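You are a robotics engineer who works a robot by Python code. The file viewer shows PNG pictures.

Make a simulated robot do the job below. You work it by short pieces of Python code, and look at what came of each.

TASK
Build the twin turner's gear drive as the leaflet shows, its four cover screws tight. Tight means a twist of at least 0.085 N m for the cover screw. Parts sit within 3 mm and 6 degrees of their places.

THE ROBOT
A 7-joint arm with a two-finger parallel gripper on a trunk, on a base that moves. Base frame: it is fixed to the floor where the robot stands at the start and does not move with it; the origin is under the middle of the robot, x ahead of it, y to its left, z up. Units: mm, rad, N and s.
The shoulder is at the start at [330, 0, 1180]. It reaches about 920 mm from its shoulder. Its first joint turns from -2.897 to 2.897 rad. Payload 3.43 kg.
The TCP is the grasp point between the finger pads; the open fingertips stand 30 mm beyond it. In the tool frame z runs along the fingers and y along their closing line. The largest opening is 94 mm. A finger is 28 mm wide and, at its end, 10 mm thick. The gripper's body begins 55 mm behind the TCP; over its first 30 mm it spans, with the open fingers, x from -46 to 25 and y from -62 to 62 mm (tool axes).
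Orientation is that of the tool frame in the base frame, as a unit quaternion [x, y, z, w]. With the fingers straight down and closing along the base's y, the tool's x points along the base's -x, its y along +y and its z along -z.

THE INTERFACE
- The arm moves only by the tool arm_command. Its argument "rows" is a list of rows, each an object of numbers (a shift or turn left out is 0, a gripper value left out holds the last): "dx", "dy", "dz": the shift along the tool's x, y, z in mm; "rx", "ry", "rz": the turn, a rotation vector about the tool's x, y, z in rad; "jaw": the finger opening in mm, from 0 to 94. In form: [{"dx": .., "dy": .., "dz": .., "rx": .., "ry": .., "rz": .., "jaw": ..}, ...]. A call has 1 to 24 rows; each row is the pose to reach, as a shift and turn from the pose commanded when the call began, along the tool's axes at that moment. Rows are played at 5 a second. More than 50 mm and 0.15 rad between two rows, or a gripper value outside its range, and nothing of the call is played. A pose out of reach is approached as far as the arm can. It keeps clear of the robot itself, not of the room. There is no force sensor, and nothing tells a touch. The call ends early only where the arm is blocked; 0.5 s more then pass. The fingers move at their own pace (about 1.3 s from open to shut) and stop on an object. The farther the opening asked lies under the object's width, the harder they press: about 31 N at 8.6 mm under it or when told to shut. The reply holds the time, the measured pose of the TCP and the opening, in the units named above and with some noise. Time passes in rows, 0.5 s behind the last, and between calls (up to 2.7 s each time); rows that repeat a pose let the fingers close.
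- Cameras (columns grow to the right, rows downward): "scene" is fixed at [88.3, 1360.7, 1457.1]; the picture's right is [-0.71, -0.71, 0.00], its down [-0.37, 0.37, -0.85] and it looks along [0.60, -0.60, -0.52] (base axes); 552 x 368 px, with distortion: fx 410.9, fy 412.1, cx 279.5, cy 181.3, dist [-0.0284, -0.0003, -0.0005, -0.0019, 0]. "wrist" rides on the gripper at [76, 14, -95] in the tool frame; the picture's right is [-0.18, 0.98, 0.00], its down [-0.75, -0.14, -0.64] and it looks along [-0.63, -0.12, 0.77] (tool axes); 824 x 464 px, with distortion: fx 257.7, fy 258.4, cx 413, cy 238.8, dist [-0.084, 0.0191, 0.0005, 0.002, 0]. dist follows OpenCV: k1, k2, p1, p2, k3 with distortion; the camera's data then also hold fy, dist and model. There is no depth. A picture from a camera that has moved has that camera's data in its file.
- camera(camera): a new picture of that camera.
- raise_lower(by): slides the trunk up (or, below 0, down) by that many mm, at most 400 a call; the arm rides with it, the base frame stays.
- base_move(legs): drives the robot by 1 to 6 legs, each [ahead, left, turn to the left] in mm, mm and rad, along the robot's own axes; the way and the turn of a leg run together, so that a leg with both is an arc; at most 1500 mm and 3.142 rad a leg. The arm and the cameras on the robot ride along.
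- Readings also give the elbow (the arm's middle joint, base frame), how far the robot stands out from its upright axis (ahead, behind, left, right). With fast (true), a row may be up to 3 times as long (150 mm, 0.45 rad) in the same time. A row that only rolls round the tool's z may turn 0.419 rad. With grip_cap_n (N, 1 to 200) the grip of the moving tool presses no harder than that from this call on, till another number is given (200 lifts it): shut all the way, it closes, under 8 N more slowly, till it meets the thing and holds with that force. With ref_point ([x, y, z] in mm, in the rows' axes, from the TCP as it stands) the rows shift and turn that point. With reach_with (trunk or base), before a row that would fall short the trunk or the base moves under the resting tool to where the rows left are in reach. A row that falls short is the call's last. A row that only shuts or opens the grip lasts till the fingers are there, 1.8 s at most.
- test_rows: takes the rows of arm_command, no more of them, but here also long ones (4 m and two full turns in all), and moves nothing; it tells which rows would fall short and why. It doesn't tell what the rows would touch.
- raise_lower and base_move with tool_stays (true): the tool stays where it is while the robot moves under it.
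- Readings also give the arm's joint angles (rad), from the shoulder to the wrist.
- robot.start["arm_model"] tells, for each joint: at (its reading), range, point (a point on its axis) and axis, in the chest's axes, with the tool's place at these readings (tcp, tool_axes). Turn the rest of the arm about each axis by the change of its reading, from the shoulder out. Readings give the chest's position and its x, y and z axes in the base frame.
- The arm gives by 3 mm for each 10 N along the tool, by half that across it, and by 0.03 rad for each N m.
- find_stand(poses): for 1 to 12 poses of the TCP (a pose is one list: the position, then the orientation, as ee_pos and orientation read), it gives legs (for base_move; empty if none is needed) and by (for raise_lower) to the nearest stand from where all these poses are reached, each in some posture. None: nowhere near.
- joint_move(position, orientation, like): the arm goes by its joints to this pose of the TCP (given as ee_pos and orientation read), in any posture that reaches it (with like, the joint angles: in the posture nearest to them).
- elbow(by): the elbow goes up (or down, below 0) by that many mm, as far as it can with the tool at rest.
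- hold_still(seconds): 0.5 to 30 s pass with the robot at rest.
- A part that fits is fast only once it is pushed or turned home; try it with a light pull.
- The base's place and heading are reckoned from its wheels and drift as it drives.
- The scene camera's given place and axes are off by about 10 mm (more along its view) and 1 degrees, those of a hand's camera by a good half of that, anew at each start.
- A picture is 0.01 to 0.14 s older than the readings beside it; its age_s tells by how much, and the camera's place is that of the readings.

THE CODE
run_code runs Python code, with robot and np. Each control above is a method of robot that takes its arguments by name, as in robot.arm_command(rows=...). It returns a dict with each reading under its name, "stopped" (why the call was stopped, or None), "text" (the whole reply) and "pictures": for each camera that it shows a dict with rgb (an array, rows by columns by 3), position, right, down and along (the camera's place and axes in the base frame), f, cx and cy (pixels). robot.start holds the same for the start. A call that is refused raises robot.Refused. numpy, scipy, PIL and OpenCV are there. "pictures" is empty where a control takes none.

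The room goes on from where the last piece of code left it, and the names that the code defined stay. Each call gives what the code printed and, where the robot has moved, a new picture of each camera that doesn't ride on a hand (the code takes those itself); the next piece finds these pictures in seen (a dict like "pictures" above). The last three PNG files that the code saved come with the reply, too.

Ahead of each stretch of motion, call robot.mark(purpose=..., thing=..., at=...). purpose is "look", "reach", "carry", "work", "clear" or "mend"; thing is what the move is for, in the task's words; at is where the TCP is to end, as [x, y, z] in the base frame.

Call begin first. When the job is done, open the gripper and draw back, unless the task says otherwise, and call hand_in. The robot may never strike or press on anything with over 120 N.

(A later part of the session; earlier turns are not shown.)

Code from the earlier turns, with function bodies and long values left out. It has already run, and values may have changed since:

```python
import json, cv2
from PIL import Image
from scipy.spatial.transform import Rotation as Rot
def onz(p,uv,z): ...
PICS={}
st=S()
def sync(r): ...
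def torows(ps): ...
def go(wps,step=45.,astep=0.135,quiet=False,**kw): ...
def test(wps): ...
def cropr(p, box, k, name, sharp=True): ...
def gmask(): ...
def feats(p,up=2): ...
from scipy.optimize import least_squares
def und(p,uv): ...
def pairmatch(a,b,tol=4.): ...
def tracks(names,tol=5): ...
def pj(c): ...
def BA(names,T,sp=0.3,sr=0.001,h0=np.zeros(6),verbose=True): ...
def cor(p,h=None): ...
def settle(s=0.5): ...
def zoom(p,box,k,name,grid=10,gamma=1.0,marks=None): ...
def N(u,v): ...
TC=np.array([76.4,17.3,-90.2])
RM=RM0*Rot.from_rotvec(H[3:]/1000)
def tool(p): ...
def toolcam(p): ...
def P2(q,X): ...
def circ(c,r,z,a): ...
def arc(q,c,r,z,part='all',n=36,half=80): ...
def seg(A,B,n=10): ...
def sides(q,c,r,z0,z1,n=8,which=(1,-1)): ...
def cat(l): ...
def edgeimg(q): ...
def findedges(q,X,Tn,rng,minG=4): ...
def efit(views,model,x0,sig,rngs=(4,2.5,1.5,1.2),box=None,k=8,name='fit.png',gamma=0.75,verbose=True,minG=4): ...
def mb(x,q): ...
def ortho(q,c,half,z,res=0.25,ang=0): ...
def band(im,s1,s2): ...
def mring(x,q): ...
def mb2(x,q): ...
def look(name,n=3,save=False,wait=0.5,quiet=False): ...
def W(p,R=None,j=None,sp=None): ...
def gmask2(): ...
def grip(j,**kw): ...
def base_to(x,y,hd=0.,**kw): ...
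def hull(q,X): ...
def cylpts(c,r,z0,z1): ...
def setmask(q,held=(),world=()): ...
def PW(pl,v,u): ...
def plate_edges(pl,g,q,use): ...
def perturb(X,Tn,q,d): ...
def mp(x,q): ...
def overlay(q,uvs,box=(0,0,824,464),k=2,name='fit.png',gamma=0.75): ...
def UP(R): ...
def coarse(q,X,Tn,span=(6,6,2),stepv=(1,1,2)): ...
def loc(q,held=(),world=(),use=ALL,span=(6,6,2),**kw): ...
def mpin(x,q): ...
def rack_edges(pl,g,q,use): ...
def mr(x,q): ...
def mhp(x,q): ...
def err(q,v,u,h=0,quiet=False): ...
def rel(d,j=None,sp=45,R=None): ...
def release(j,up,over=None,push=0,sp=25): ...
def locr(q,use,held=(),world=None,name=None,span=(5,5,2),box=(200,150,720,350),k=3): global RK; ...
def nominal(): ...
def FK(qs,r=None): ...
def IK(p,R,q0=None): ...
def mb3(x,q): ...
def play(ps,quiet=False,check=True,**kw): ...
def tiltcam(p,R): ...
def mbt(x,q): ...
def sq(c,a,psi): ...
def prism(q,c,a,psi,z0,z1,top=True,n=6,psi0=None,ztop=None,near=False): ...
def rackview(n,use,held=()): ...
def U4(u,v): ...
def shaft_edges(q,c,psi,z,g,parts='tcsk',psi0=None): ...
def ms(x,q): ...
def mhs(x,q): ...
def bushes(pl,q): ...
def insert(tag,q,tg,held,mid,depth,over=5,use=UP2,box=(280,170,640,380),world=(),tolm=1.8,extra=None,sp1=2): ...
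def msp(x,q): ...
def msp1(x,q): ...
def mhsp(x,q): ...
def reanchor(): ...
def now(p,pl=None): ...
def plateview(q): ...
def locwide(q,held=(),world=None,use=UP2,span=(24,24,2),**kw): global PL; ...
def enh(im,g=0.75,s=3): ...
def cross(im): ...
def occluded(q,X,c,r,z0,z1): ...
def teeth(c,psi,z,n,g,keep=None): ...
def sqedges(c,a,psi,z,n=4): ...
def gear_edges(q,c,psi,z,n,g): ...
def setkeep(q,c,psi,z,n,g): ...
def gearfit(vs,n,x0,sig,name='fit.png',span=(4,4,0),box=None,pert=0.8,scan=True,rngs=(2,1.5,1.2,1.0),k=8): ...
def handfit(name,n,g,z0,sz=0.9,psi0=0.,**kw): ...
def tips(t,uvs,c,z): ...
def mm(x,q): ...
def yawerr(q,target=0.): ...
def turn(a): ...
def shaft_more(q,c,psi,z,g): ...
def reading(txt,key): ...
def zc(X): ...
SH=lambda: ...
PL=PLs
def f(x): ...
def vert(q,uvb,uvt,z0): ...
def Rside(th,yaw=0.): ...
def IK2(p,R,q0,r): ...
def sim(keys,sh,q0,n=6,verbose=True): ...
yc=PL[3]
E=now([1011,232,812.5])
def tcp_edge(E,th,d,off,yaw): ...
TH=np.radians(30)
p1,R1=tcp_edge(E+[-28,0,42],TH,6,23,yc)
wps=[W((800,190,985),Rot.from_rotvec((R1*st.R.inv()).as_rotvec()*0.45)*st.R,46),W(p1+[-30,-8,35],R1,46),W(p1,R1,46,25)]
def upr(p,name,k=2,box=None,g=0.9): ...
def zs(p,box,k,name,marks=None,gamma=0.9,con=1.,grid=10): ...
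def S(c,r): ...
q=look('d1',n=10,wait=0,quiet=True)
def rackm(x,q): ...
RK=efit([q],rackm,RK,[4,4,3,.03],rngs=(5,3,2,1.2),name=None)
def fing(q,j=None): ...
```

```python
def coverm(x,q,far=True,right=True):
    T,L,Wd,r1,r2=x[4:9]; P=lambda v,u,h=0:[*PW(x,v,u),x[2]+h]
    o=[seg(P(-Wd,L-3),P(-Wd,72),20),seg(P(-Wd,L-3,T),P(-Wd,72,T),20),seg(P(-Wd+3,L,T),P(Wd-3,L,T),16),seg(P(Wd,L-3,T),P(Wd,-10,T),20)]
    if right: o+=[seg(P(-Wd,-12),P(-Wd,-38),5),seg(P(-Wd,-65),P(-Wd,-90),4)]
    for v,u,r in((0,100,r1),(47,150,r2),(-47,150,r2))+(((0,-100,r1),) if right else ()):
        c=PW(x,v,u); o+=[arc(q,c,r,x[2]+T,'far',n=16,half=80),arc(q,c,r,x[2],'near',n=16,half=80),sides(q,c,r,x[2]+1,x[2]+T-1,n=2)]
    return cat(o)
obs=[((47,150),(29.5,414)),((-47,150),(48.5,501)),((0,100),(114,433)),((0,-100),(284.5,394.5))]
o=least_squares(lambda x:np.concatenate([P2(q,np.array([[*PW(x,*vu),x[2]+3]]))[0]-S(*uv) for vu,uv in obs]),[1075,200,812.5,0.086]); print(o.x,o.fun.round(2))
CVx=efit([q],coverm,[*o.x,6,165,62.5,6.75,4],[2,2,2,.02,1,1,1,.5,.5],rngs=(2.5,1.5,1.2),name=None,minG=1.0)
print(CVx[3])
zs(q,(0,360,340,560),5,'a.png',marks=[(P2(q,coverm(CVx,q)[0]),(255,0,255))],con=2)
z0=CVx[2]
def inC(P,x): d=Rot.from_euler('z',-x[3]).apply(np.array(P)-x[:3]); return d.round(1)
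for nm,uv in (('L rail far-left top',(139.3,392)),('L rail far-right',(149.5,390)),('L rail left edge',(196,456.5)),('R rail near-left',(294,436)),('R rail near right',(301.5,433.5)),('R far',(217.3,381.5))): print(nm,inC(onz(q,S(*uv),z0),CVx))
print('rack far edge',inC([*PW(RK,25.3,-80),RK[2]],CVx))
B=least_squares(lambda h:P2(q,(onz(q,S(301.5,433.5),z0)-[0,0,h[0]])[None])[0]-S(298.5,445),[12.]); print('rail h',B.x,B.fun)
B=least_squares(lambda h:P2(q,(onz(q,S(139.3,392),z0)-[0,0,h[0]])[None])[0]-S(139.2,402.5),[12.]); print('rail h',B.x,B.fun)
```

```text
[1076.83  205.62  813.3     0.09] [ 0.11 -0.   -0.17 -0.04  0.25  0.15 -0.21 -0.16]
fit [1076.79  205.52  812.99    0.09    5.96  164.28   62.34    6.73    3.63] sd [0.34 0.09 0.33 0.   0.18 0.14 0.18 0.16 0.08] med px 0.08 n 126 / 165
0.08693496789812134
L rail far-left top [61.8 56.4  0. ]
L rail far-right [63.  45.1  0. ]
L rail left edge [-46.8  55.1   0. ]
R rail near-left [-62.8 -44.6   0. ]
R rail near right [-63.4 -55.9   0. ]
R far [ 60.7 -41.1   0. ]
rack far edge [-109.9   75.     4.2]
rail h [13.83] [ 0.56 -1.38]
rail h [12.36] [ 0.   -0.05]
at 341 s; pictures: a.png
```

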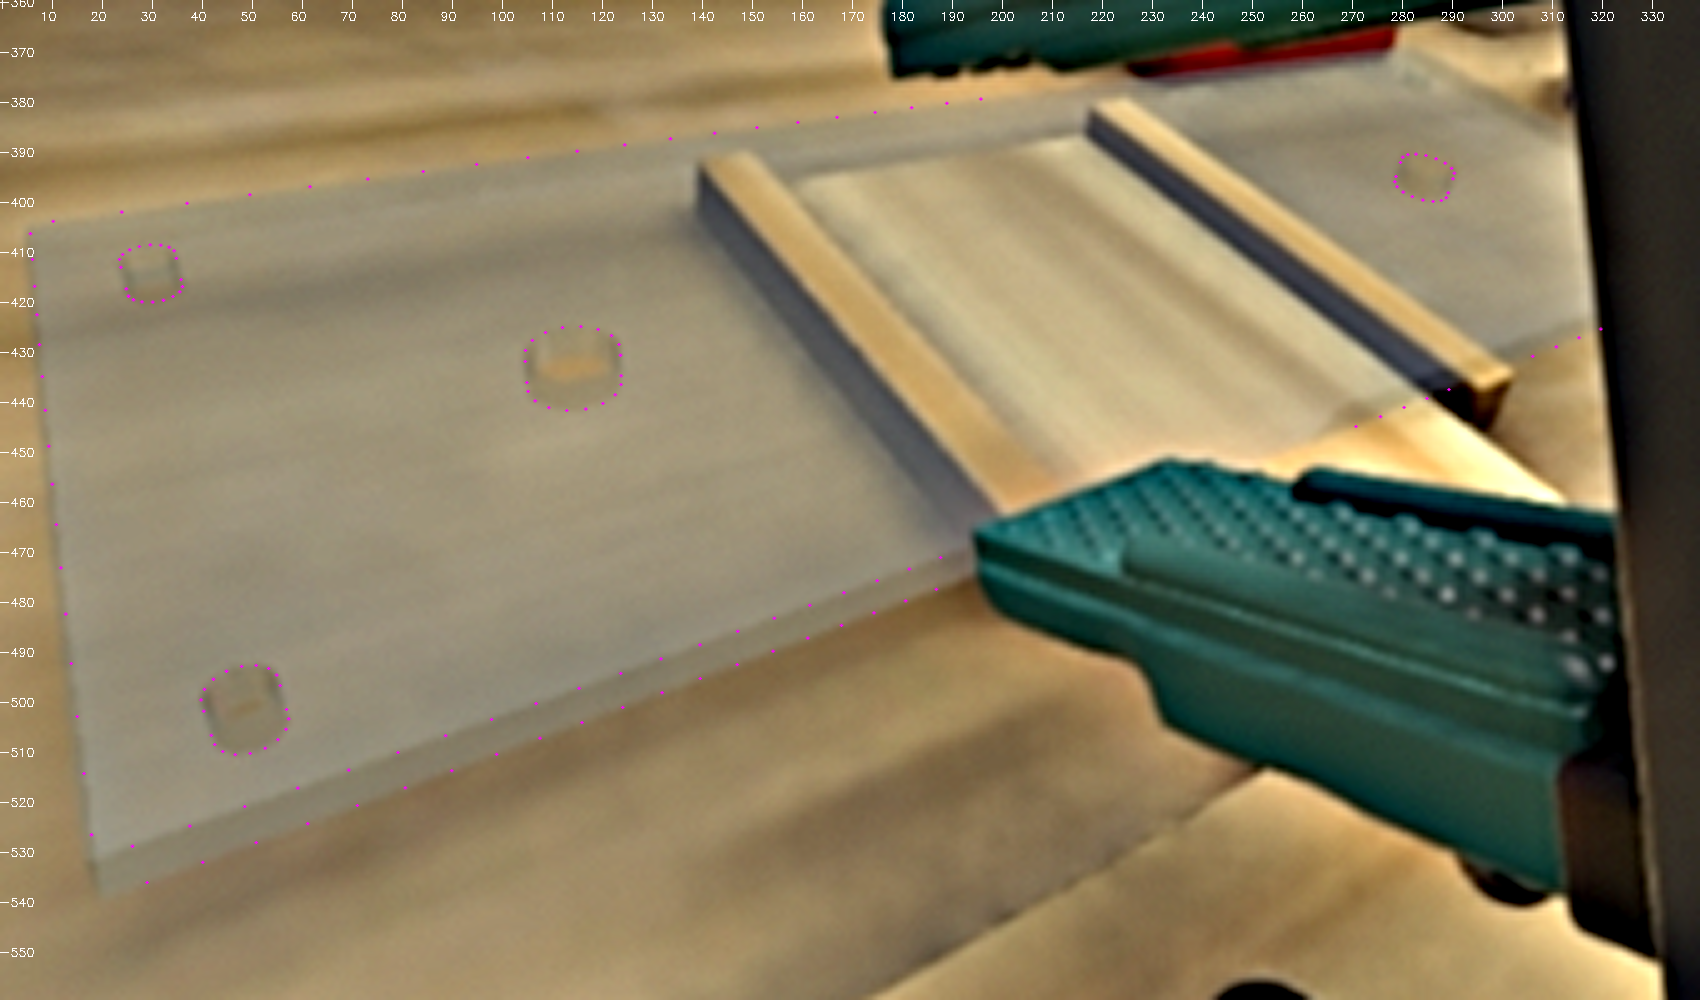

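```python
CG=CVx[4:9].copy(); CV=CVx[:4].copy()
def Kpose(v,u,h,th,j,C=None):
    "tool pose that puts the lower pad's tip at (v,u,h) of the cover's bed"
    C=CV if C is None else C; R=Rside(th,C[3]); return np.r_[PW(C,v,u),C[2]+h]+R.apply([0,j/2,-30]),R
def Know(j,C=None):
    C=CV if C is None else C; K=st.tp+st.tR.apply([0,-j/2,30]); z=st.tR.apply([0,0,1]); x=Rot.from_euler('z',-C[3]).apply(st.tR.apply([1,0,0]))
    k=Rot.from_euler('z',-C[3]).apply(K-C[:3]); print('pad tip in bed',k.round(2),'tilt %.1f'%np.degrees(np.arcsin(-z[2])),'tool x',x.round(4)); return k
Know(46)
go([W(*Kpose(-69,73.5,10,TH,46),46,15),W(*Kpose(-65,73.5,0.5,TH,46),46,5)])
q=look('d2',n=8,quiet=True); setmask(q)
x=efit([q],lambda x,q:coverm(np.r_[x,CG],q,right=False),CV,[2,2,2,.01],rngs=(3,2,1.5,1.2),name=None,minG=1.0); CV=x.copy(); Know(q['jaw'])
zs(q,(0,320,340,560),5,'a.png',marks=[(P2(q,coverm(np.r_[x,CG],q,right=False)[0]),(255,0,255))],con=2)
```

```text
pad tip in bed [-83.43  70.18  35.39] tilt 30.4 tool x [-0.  1. -0.]
t 342.3 tcp [992.2 273.6 848.1] err [ 3.48  0.39 -3.33] rerr(mrad) [-4.38  0.95  1.08] jaw 46.1 stop None
  q [-1.206, 1.309, 2.086, 1.869, 0.075, -0.81, -0.059] elbow [614.0, 449.9, 1147.2] base [129.7, 129.6, 0.01] trunk [-456.0, 154.0]
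fit [1076.1   207.29  812.86    0.09] sd [0.33 0.11 0.31 0.  ] med px 0.10 n 77 / 136
pad tip in bed [-65.79  73.14   0.02] tilt 29.8 tool x [ 0.01  1.   -0.  ]
at 343 s; pictures: scene, a.png
```

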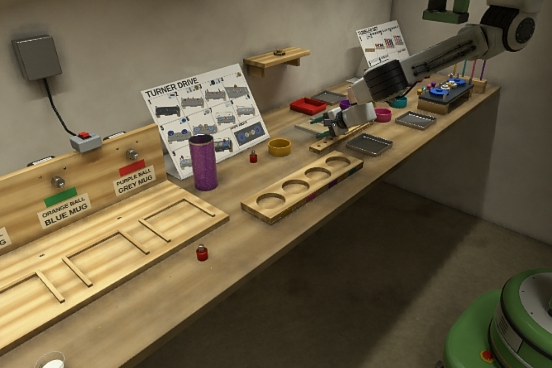

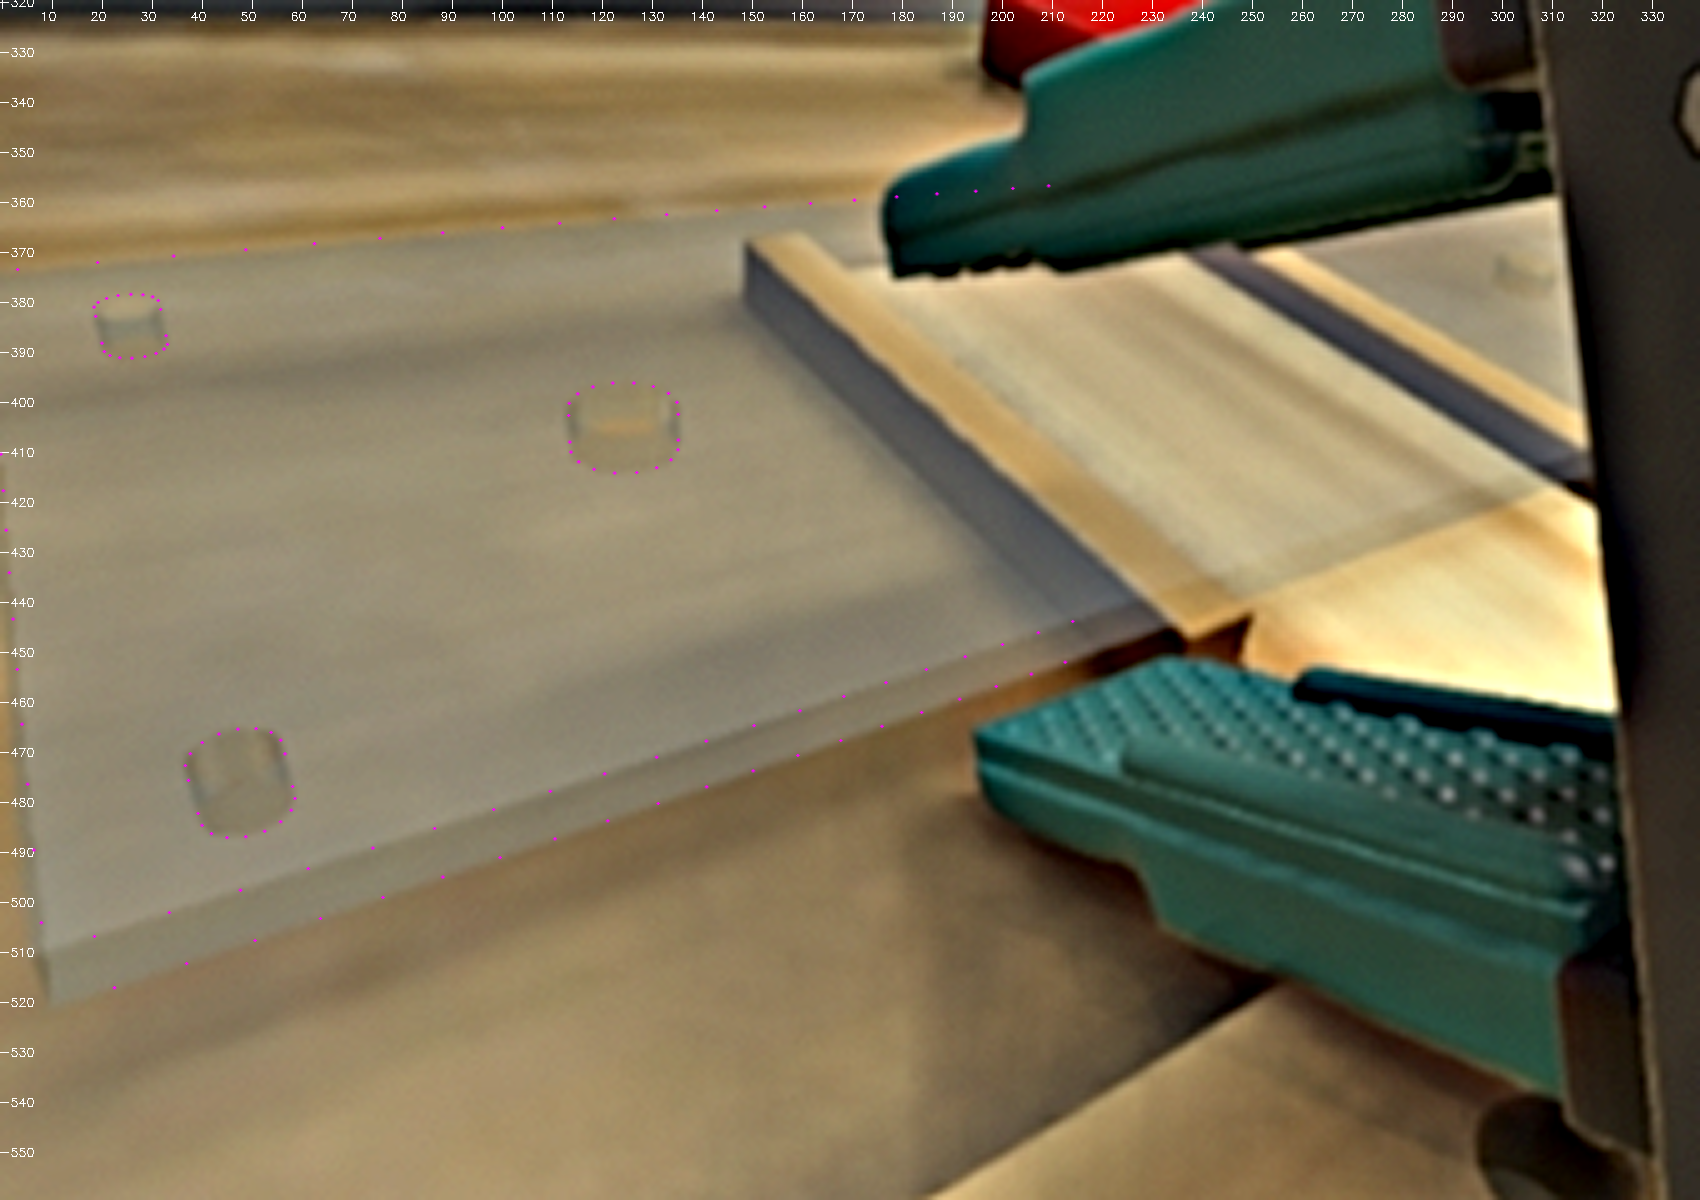

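```python
go([W(*Kpose(-63.6,73.3,-3.4,TH,46),46,3),W(*Kpose(-60,73.3,-4.5,TH,46),46,3),W(*Kpose(-53.8,73.3,-4.5,TH,46),46,2.2)])
q=look('d3',n=8,quiet=True); setmask(q)
x=efit([q],lambda x,q:coverm(np.r_[x,CG],q,right=False),CV,[2,2,2,.01],rngs=(3,2,1.5,1.2),name=None,minG=1.0); print(x[3]); Know(q['jaw']); Know(q['jaw'],x)
zs(q,(0,320,340,560),5,'a.png',marks=[(P2(q,coverm(np.r_[x,CG],q,right=False)[0]),(255,0,255))],con=2)
```

```text
t 344.4 tcp [1001.9  274.1  843.4] err [ 1.14 -0.25 -3.52] rerr(mrad) [-1.72  0.39  2.16] jaw 46.2 stop None
  q [-1.168, 1.311, 2.087, 1.82, 0.07, -0.799, -0.08] elbow [626.6, 447.0, 1146.0] base [129.7, 129.7, 0.01] trunk [-456.0, 154.0]
fit [1075.16  205.95  814.49    0.09] sd [0.32 0.1  0.31 0.  ] med px 0.09 n 70 / 136
0.09086333701398429
pad tip in bed [-54.94  72.25  -3.54] tilt 30.1 tool x [-0.  1.  0.]
pad tip in bed [-53.73  73.62  -5.17] tilt 30.1 tool x [0. 1. 0.]
at 345 s; pictures: scene, a.png
```

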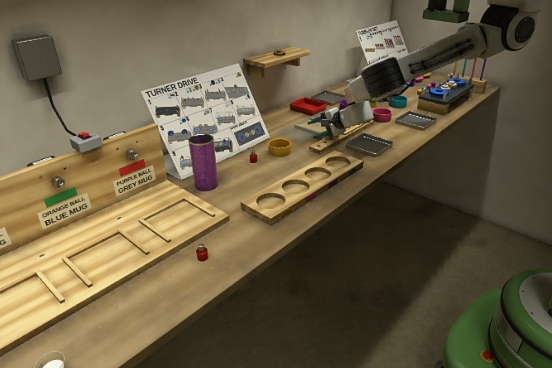

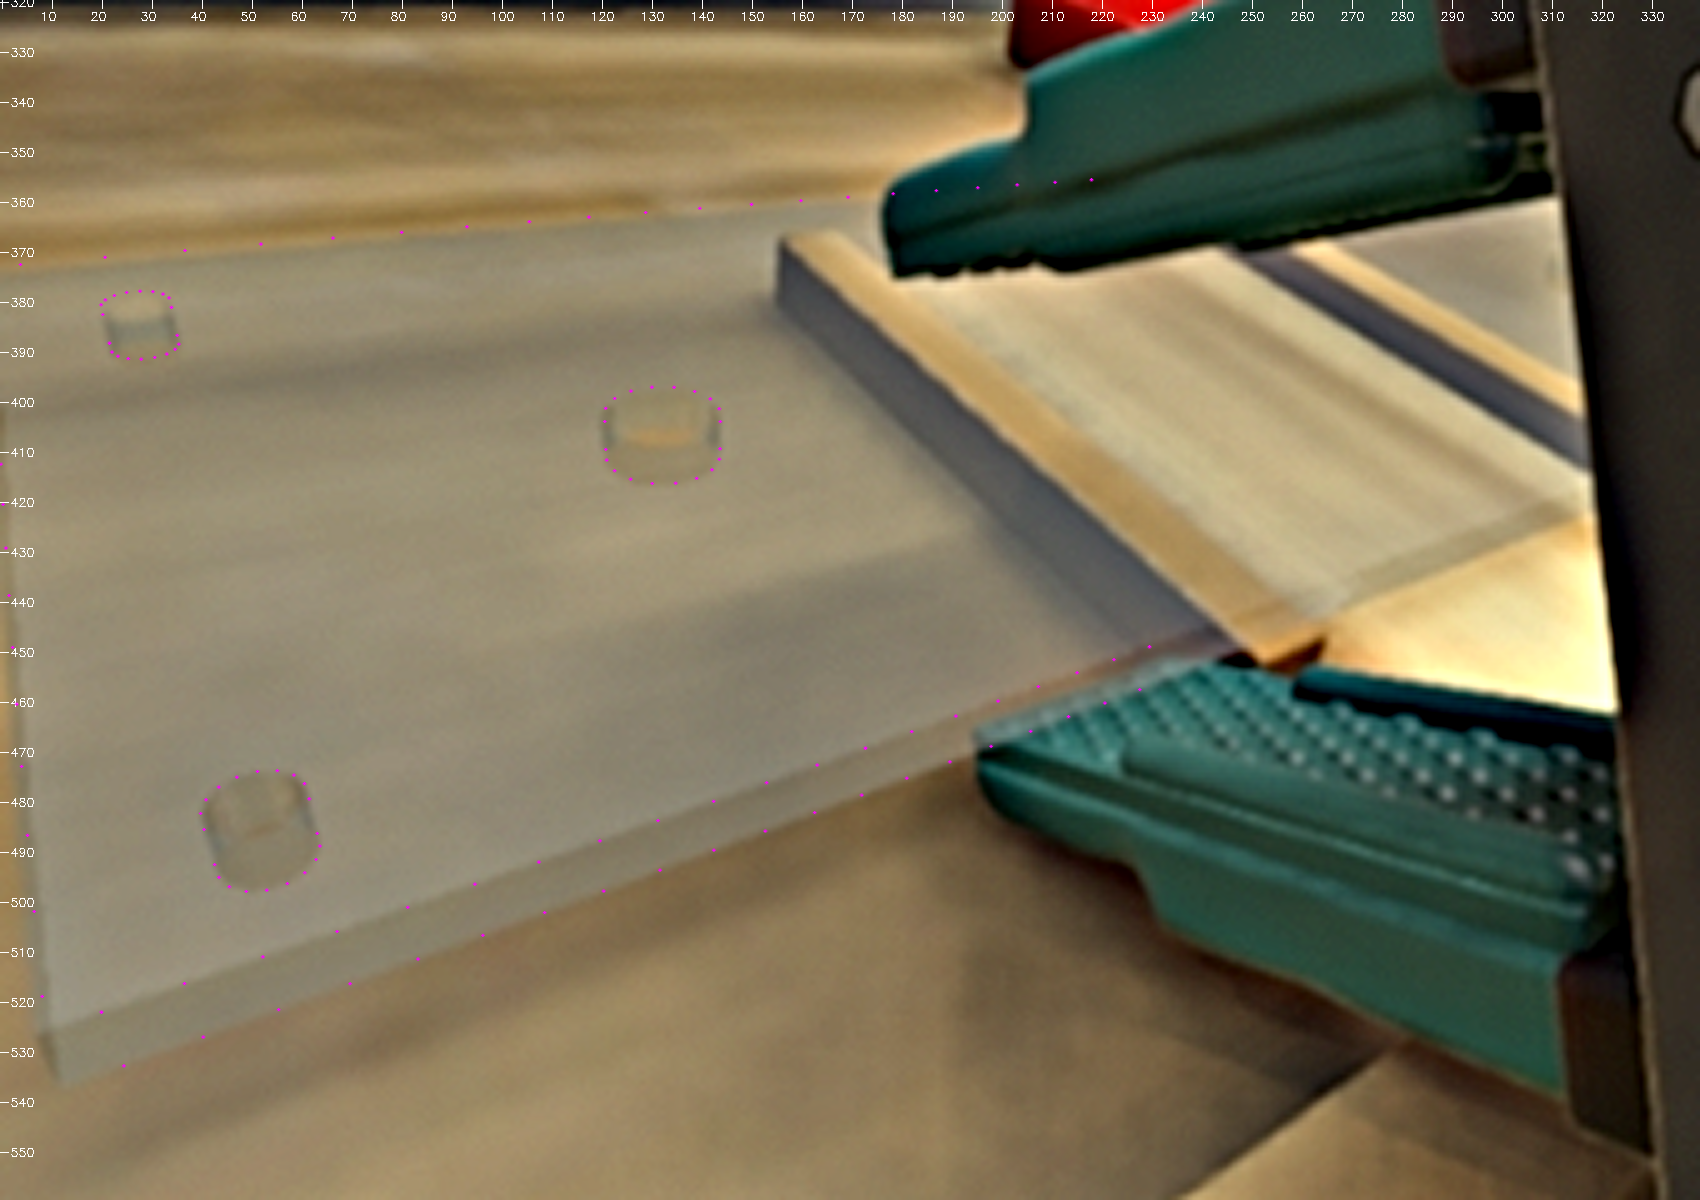

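```python
go([rel(Rot.from_euler('z',CV[3]).apply([7,0,0]),sp=2.4)])
q=look('d4',n=8,quiet=True); setmask(q)
def tiltC(X,Tn,x,a,b):
    "turn about the far bottom edge (a: near edge up) and about the cover's cross axis (b: left end up)"
    Rz=Rot.from_euler('z',x[3]); O=np.r_[PW(x,62.4,0),x[2]]; D=Rz*Rot.from_euler('y',a)*Rot.from_euler('x',b)*Rz.inv(); return O+D.apply(X-O),D.apply(Tn)
def cov6(x,q,right=False): return tiltC(*coverm(np.r_[x[:4],CG],q,right=right),x,x[4],x[5])
x=efit([q],cov6,[*CV,0.01,0],[3,2,2,.02,.03,.02],rngs=(5,3,2,1.5,1.2),name=None,minG=1.0); print(x[3:]); Know(q['jaw']); Know(q['jaw'],x)
zs(q,(0,320,340,560),5,'a.png',marks=[(P2(q,cov6(x,q)[0]),(255,0,255))],con=2)
```

```text
t 345.8 tcp [1008.6  275.   843.8] err [ 0.87  0.03 -3.12] rerr(mrad) [-1.75  5.48 -1.01] jaw 46.4 stop None
  q [-1.152, 1.314, 2.08, 1.799, 0.056, -0.787, -0.079] elbow [634.2, 443.1, 1148.1] base [129.7, 129.6, 0.01] trunk [-456.0, 154.0]
fit [1077.83  206.14  814.36    0.08    0.     -0.01] sd [0.6  0.22 0.72 0.01 0.   0.01] med px 0.12 n 21 / 136
[ 0.08  0.   -0.01]
pad tip in bed [-48.22  72.39  -3.36] tilt 30.2 tool x [0. 1. 0.]
pad tip in bed [-50.42  73.3   -4.87] tilt 30.2 tool x [-0.01  1.    0.  ]
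at 346 s; pictures: scene, a.png
```

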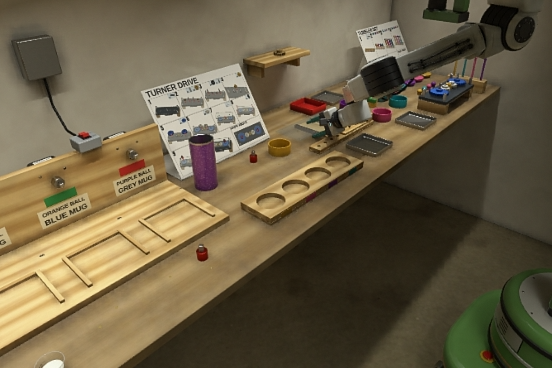

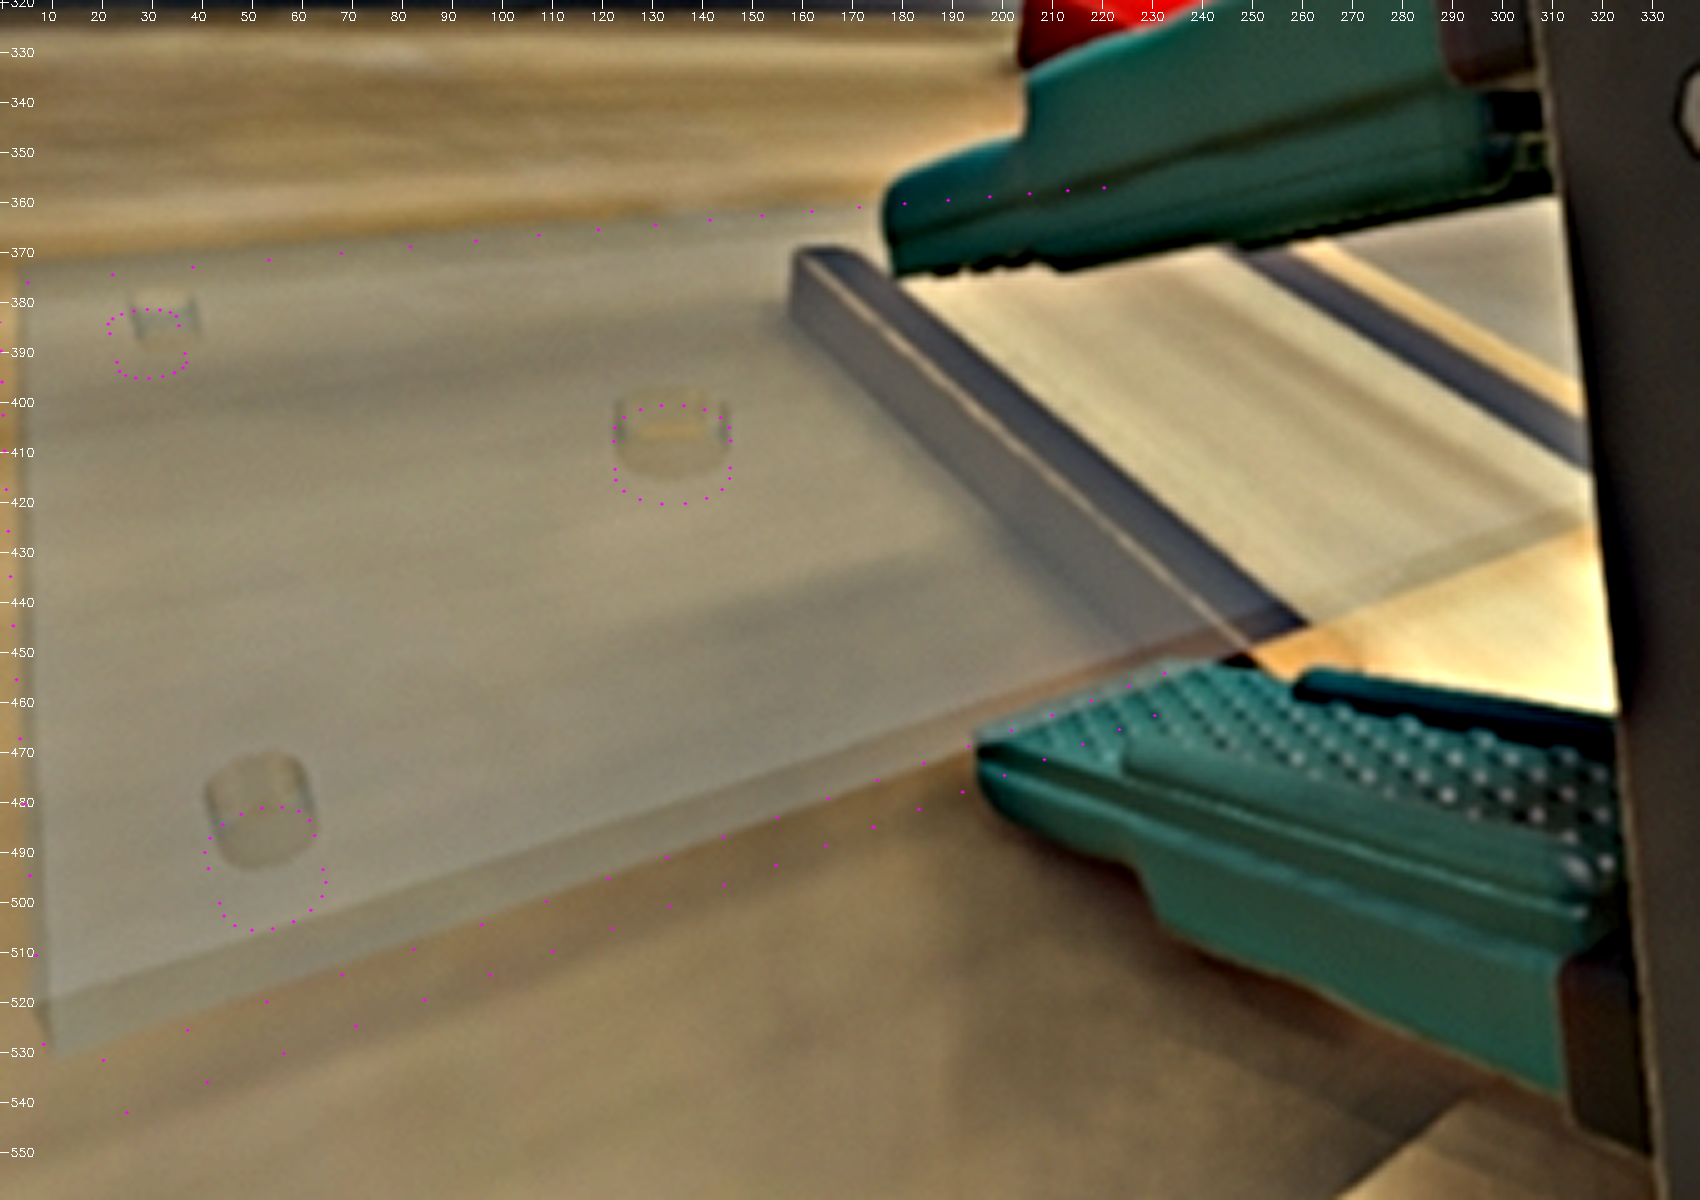

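```python
obs=[((47,150),(33,384)),((-47,150),(52,482)),((0,100),(134,405.7))]
o=least_squares(lambda x:np.r_[np.concatenate([P2(q,np.array([[*PW(x,*vu),x[2]+3]]))[0]-S(*uv) for vu,uv in obs]),(x[2]-814)/1.],[1078,206,814,0.06]); print(o.x,o.fun.round(2))
x=efit([q],cov6,[*o.x,0.0,0],[3,2,2,.02,.01,.01],rngs=(3,2,1.5,1.2),name=None,minG=1.0); print(x[3:].round(4)); Know(q['jaw']); Know(q['jaw'],x); C4=x.copy()
zs(q,(0,320,340,560),5,'a.png',marks=[(P2(q,cov6(x,q)[0]),(255,0,255))],con=2)
```

```text
[1080.64  204.8   813.69    0.06] [ 0.78 -0.07 -0.16  0.13 -0.34 -0.1  -0.31]
fit [1080.88  204.66  813.63    0.06   -0.     -0.  ] sd [0.42 0.1  0.51 0.   0.   0.  ] med px 0.08 n 84 / 136
[ 0.06 -0.   -0.  ]
pad tip in bed [-48.22  72.39  -3.36] tilt 30.2 tool x [0. 1. 0.]
pad tip in bed [-55.01  73.8   -4.13] tilt 30.2 tool x [-0.03  1.    0.  ]
at 346 s; pictures: a.png
```

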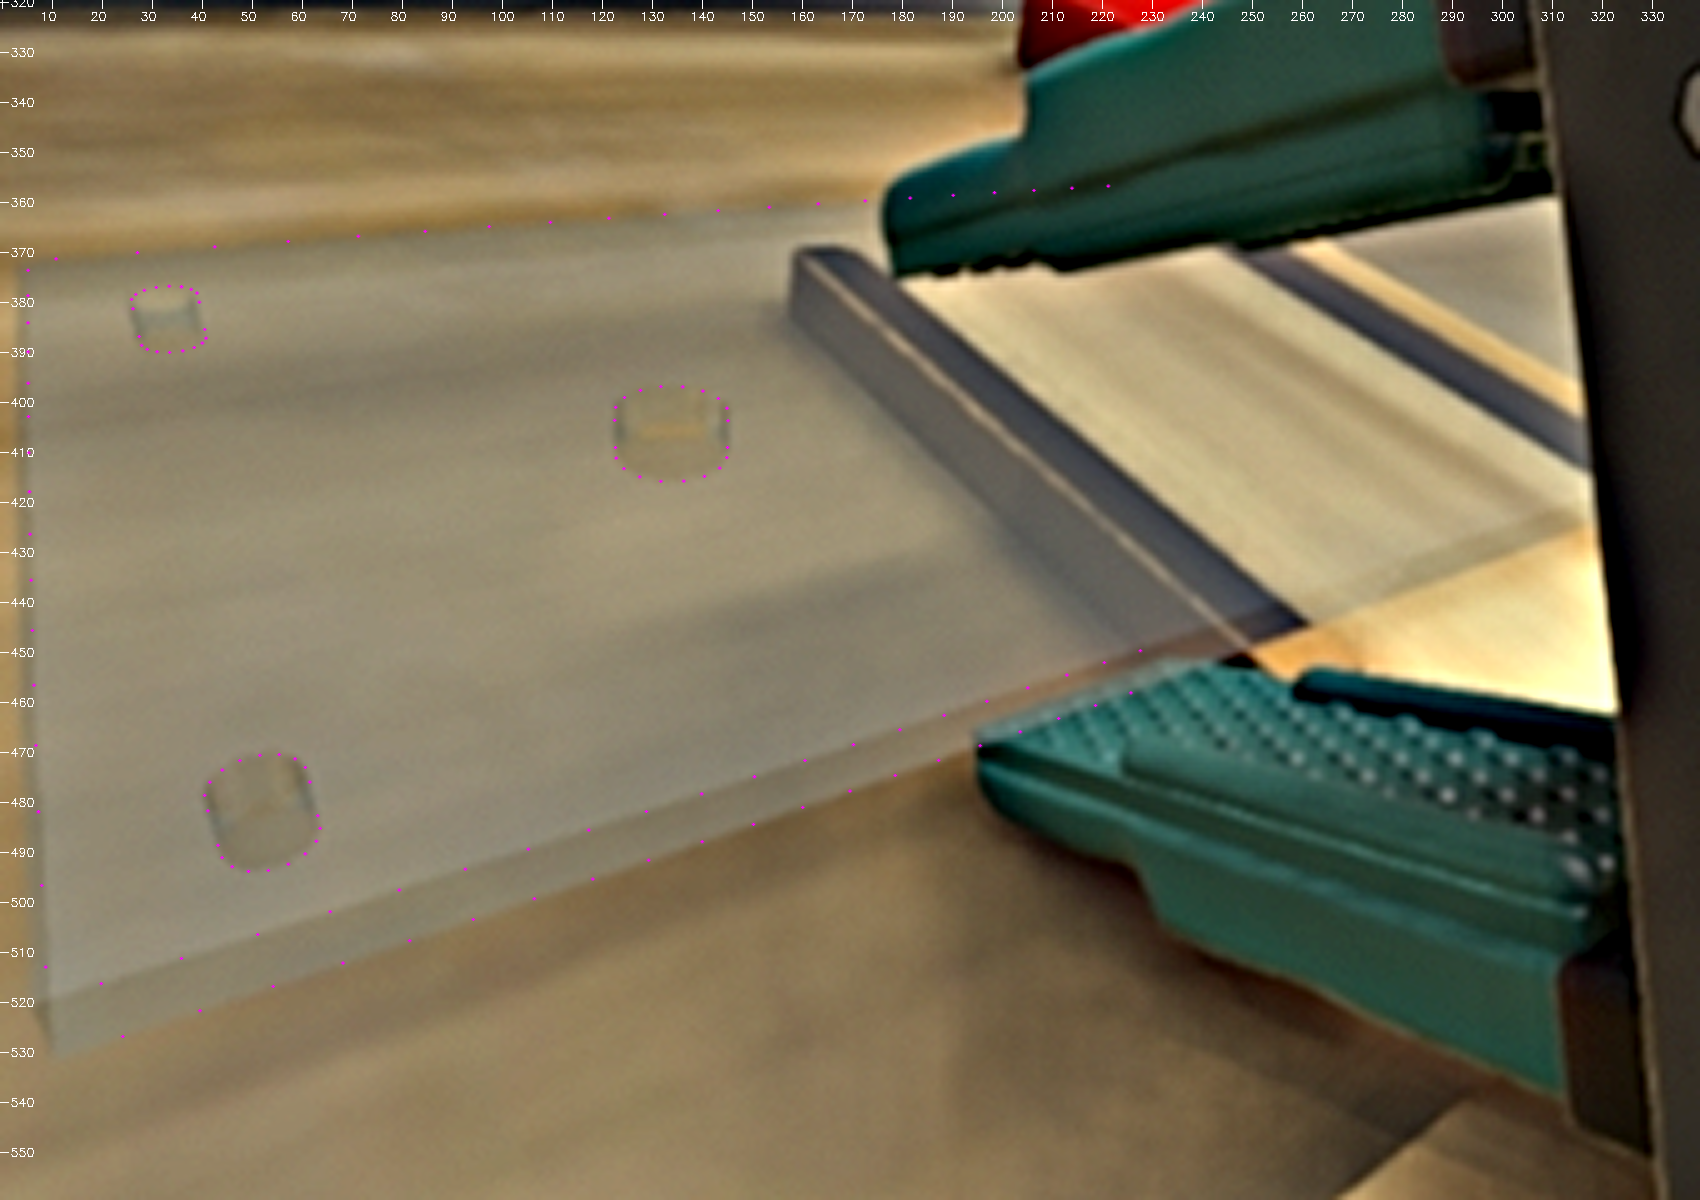

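```python
grip(0)
q=look('d5',n=8,quiet=True); setmask(q); Know(q['jaw'])
zs(q,(0,300,340,540),5,'a.png',con=2); upr('d5','b.png',k=1)
```

```text
t 348.3 tcp [1009.7  276.1  843.5] err [ 1.97  1.13 -3.42] rerr(mrad) [ 1.56 -9.65 -2.72] jaw 9.2 stop None
  q [-1.159, 1.307, 2.08, 1.799, 0.077, -0.784, -0.08] elbow [632.0, 440.9, 1144.2] base [129.7, 129.6, 0.009] trunk [-456.0, 154.0]
pad tip in bed [-38.6   72.6   12.34] tilt 29.5 tool x [0.01 1.   0.  ]
at 349 s; pictures: scene, a.png, b.png
```

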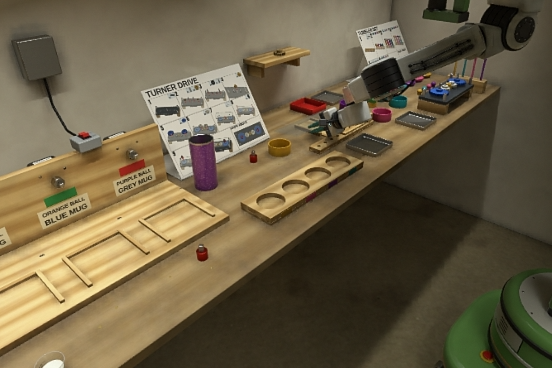

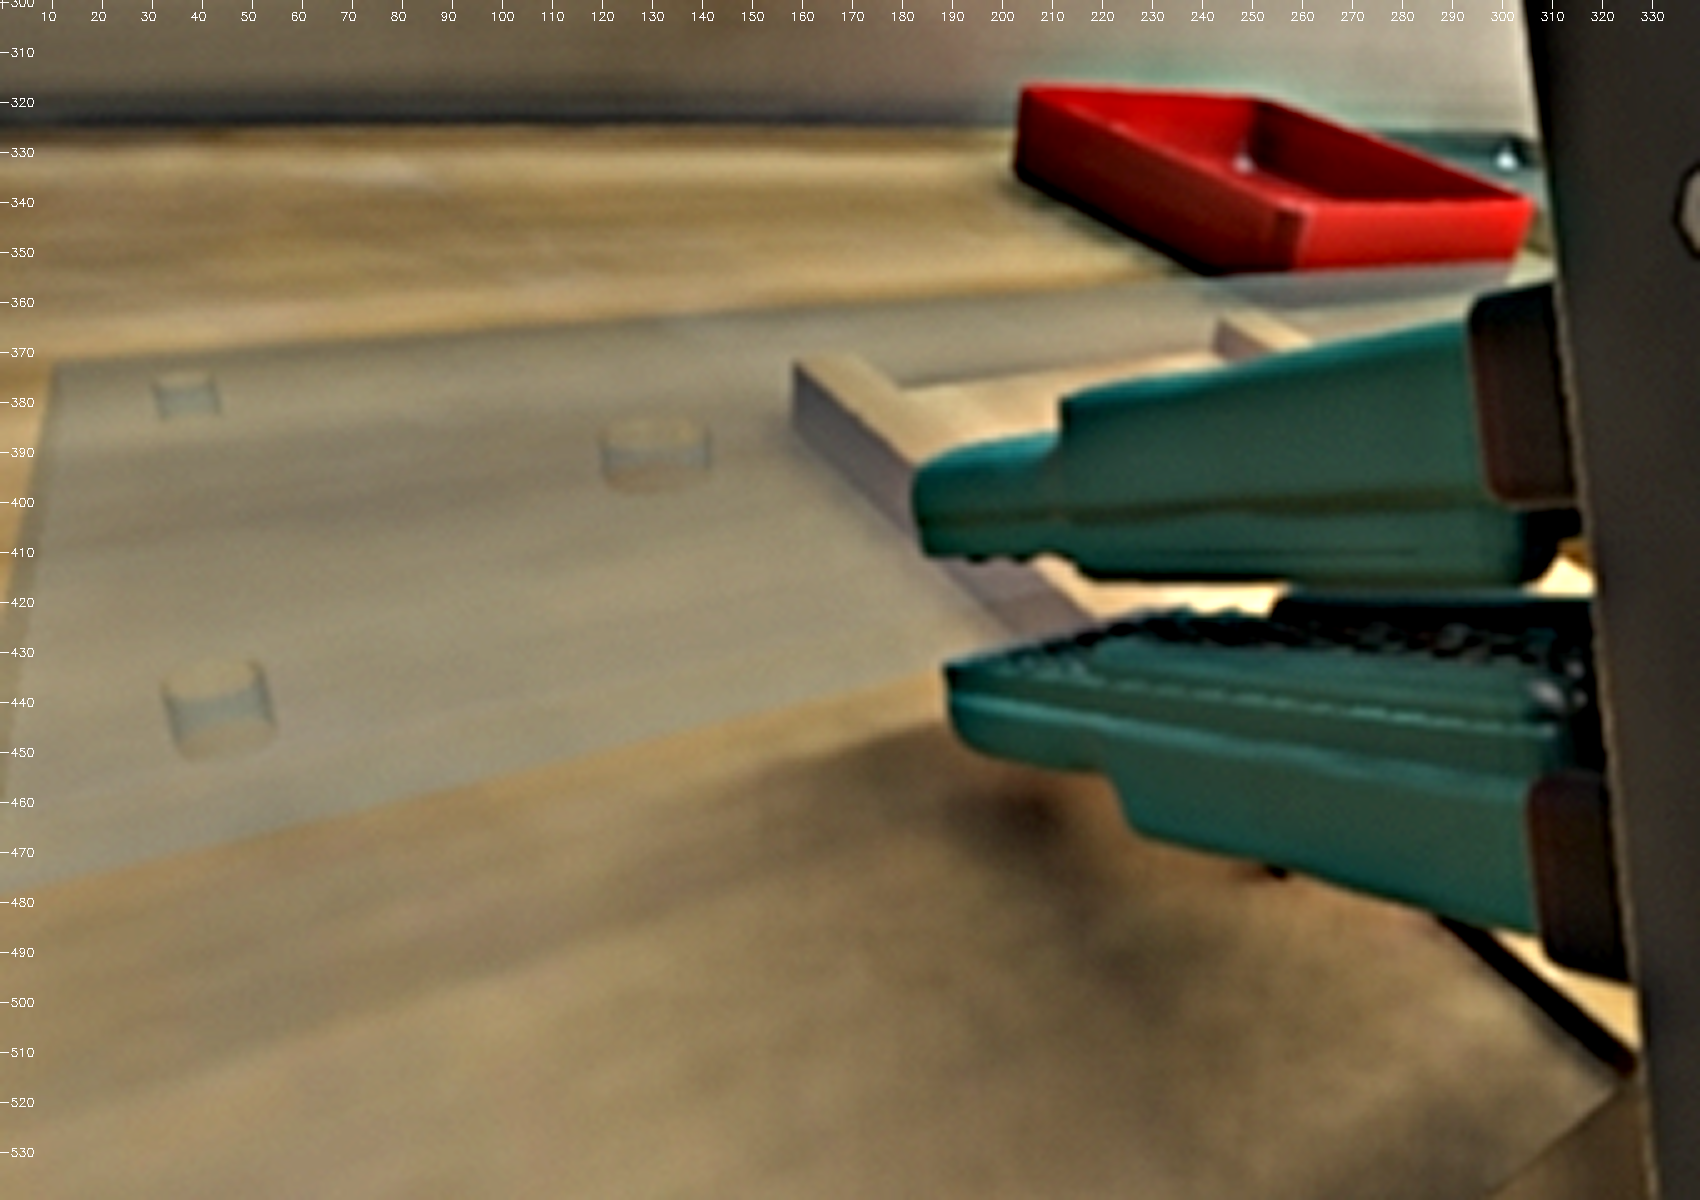

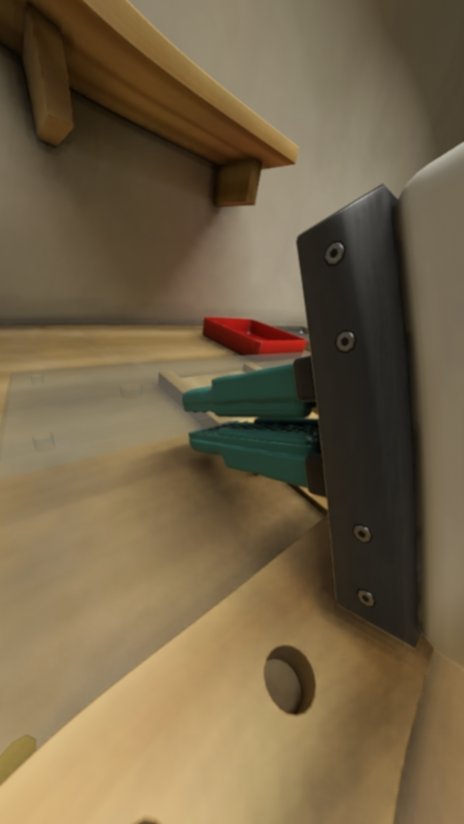

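```python
def sidecam(p):
    "camera in a tool-fixed frame: x along the fingers, y to the camera's side, z along the closing line (up)"
    if isinstance(p,str): p=PICS[p]
    q=dict(p); F=Rside(0.); q['position']=F.apply(TC); q['right'],q['down'],q['along']=(F*RM).as_matrix().T; q.pop('mask',None); return q
def Hpose(h):
    "h: depth of the near bottom edge behind the tips, its height, u of the fingers, yaw, pitch (far edge down), roll (left end up)"
    R=Rot.from_euler('y',h[4])*Rot.from_euler('x',h[5])*Rot.from_euler('z',h[3]); return np.array([30-h[0],0,h[1]])-R.apply([-CG[2],h[2],0]),R
def covH(h,t,parts=('nb','nt','l','f','h')):
    O,R=Hpose(h); lq={'position':R.inv().apply(t['position']-O)}; T,L,Wd,r1,r2=CG; o=[]
    if 'nb' in parts: o+=[seg([-Wd,L-3,0],[-Wd,h[2]+16,0],24)]
    if 'nt' in parts: o+=[seg([-Wd,L-3,T],[-Wd,h[2]+16,T],24)]
    if 'l' in parts: o+=[seg([-Wd+3,L,T],[Wd-3,L,T],16)]
    if 'f' in parts: o+=[seg([Wd,L-3,T],[Wd,-60,T],30)]
    for v,u,r in((0,100,r1),(47,150,r2),(-47,150,r2)):
        c=np.array([v,u]); o+=[sides(lq,c,r,1,T-1,n=5)]
        if 'h' in parts: o+=[arc(lq,c,r,T,'far',n=12,half=60),arc(lq,c,r,0,'near',n=12,half=60)]
    X,Tn=cat(o); return O+R.apply(X),R.apply(Tn)
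def cfit(name,h0,obs=None,sig=(2,2,3,.03,.05,.03),parts=('nb','l','f','h'),box=(0,300,340,540),rngs=(2.5,1.5,1.2)):
    t=sidecam(name); t['mask']=setmask(cor(name))['mask']
    if obs:
        def f(h):
            O,R=Hpose(h); return np.r_[np.concatenate([P2(t,(O+R.apply([*vu,3]))[None])[0]-S(*uv) for vu,uv in obs]),(h-h0)/np.array(sig)*.3]
        h0=least_squares(f,np.array(h0,float)).x
    h=efit([t],lambda h,t:covH(h,t,parts),h0,sig,rngs=rngs,name=None,minG=1.0); print('d %.2f z %.2f u %.2f'%tuple(h[:3]),'yaw/pitch/roll deg',np.degrees(h[3:]))
    zs(t,box,5,'a.png',marks=[(P2(t,covH(h,t,parts)[0]),(255,0,255))],con=2); return h
def inbed(h):
    O,R=Hpose(h); Rt=st.tR*Rside(0.).inv(); f=lambda p:Rot.from_euler('z',-CV[3]).apply(st.tp+Rt.apply(O+R.apply(p))-CV[:3]).round(1)
    print('far edge at rails',f([62.4,50,0]),f([62.4,-50,0]),'near edge',f([-62.4,h[2],0]),'corners',f([62.4,164,0]),f([62.4,-164,0]))
hC=cfit('d5',[7,-4.6,73.8,-0.06,-0.38,0],obs=[((47,150),(36.5,378.5)),((-47,150),(43.5,441.5)),((0,100),(131,390.5))]); inbed(hC)
```

```text
fit [10.02 -4.58 73.7  -0.05 -0.37 -0.01] sd [0.73 0.18 0.09 0.   0.   0.  ] med px 0.11 n 73 / 136
d 10.02 z -4.58 u 73.70 yaw/pitch/roll deg [ -2.67 -20.99  -0.34]
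far edge at rails [74.7 42.3 -0.8] [ 69.4 -57.6   0.3] near edge [-47.4  72.7  17.3] corners [ 80.7 156.1  -2. ] [  63.4 -171.4    1.5]
at 349 s; pictures: a.png
```

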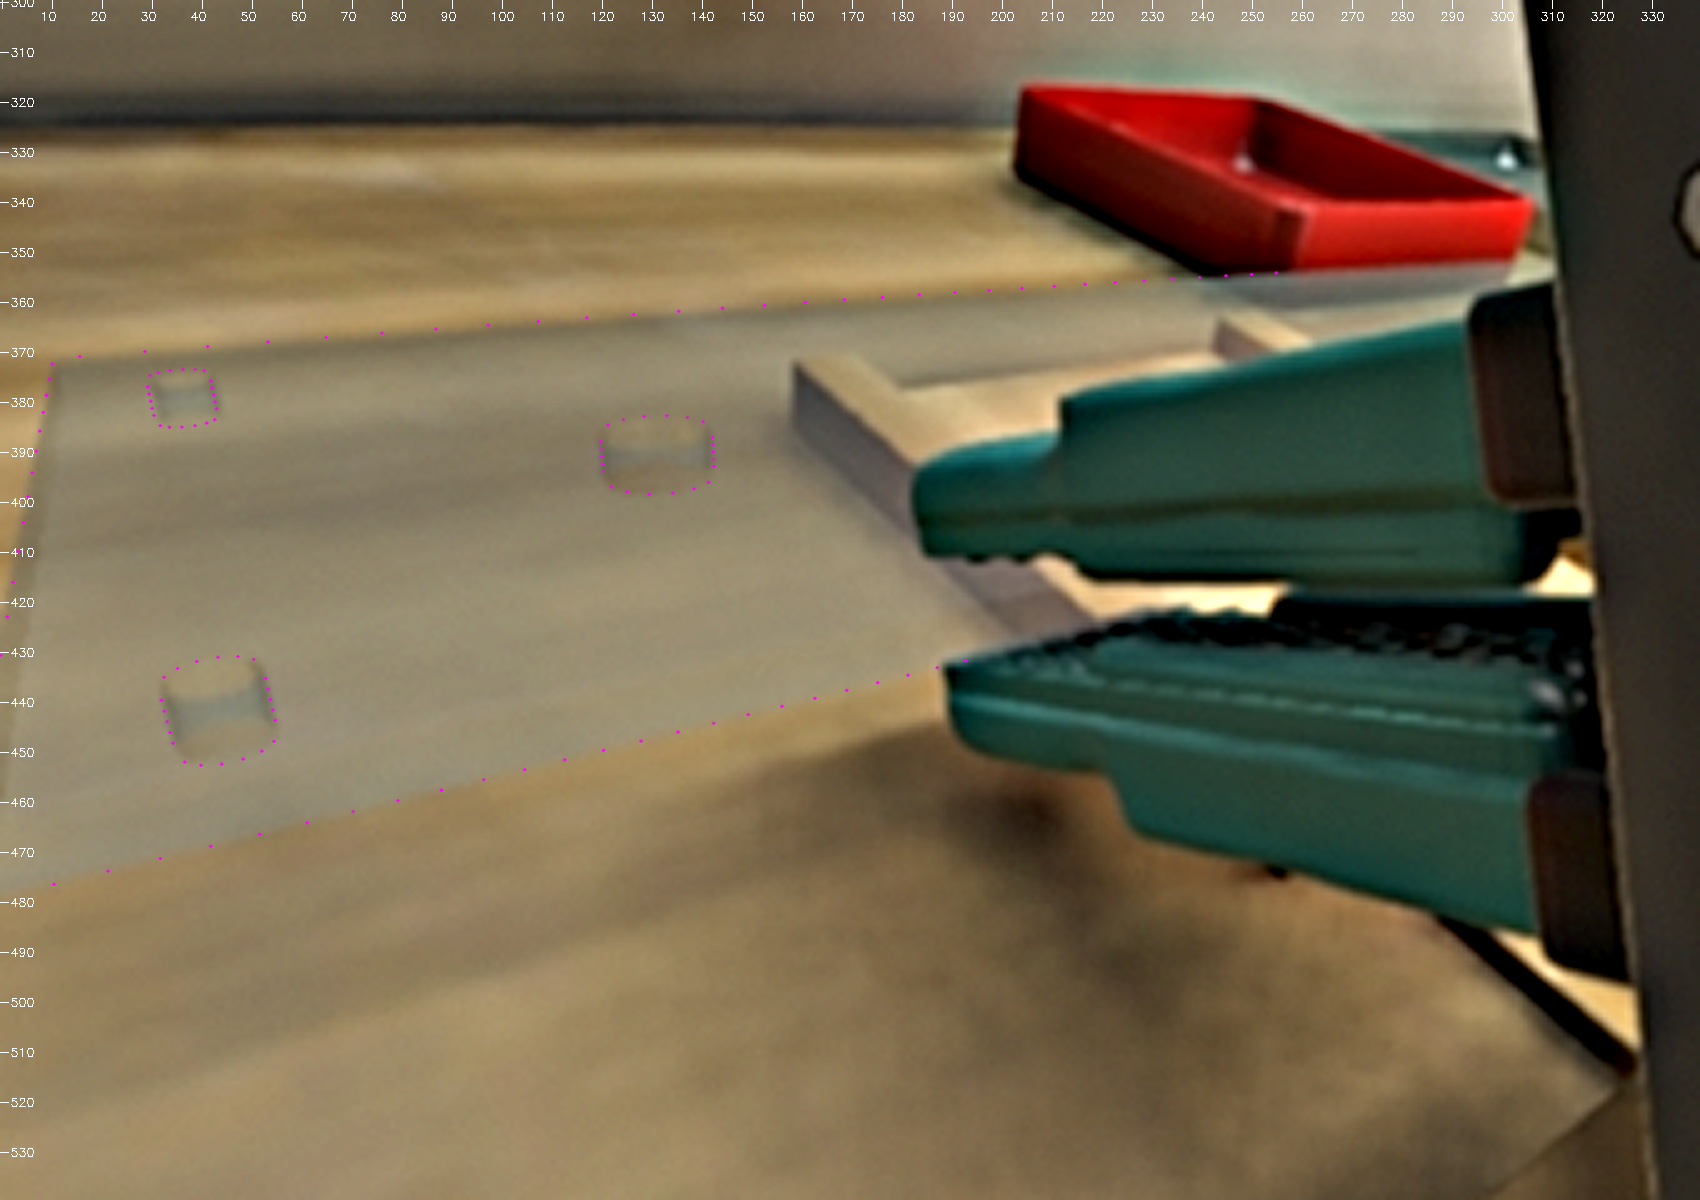

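```python
def toolfor(Pn,Rs,h):
    "tool pose for the cover's near bottom edge (at the fingers) at Pn and its turn Rs, with h the cover's pose in the hand"
    O,R=Hpose(h); Rt=Rs*R.inv(); return np.array(Pn)-Rt.apply([30-h[0],0,h[1]]),Rt*Rside(0.)
def bed(vf,phi,u,h,psi=0.,dh=0.):
    return toolfor(np.r_[PW(CV,vf-124.8*np.cos(phi),u),CV[2]+124.8*np.sin(phi)+dh],Rot.from_euler('z',CV[3]+psi)*Rot.from_euler('y',phi),h)
robot.mark(purpose='work',thing='clear cover',at=[float(v) for v in bed(35,np.radians(80),73,[10,-3,73.7,0,0,0])[0]])
wps=[]
for f in (0.25,0.5,0.75,1.):
    h=[10,-4.6+1.5*f,73.7,hC[3],np.radians(-21+20*f),0]
    wps.append(W(*bed(76-28*f,np.radians(8+22*f),73,h,psi=np.radians(-3)*(1-f)),0,7))
print(np.array([w[0] for w in wps]),st.p)
go(wps)
q=look('d6',n=8,quiet=True); Know(q['jaw'])
zs(q,(0,300,340,540),5,'a.png',con=2)
```

```text
[[1002.53  274.52  858.49]
 [ 998.85  273.96  869.79]
 [ 996.25  273.5   880.72]
 [ 994.7   273.14  891.18]] [1007.73  274.97  846.92]
t 350.7 tcp [997.2 275.8 887. ] err [ 2.5   2.66 -4.18] rerr(mrad) [-1.08 -0.62  3.78] jaw 5.7 stop None
  q [-1.168, 1.4, 2.044, 1.922, -0.072, -0.911, -0.04] elbow [632.2, 453.1, 1179.6] base [129.7, 129.6, 0.01] trunk [-456.0, 154.0]
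pad tip in bed [-50.33  75.15  57.76] tilt 31.3 tool x [-0.05  1.    0.02]
at 351 s; pictures: scene, a.png
```

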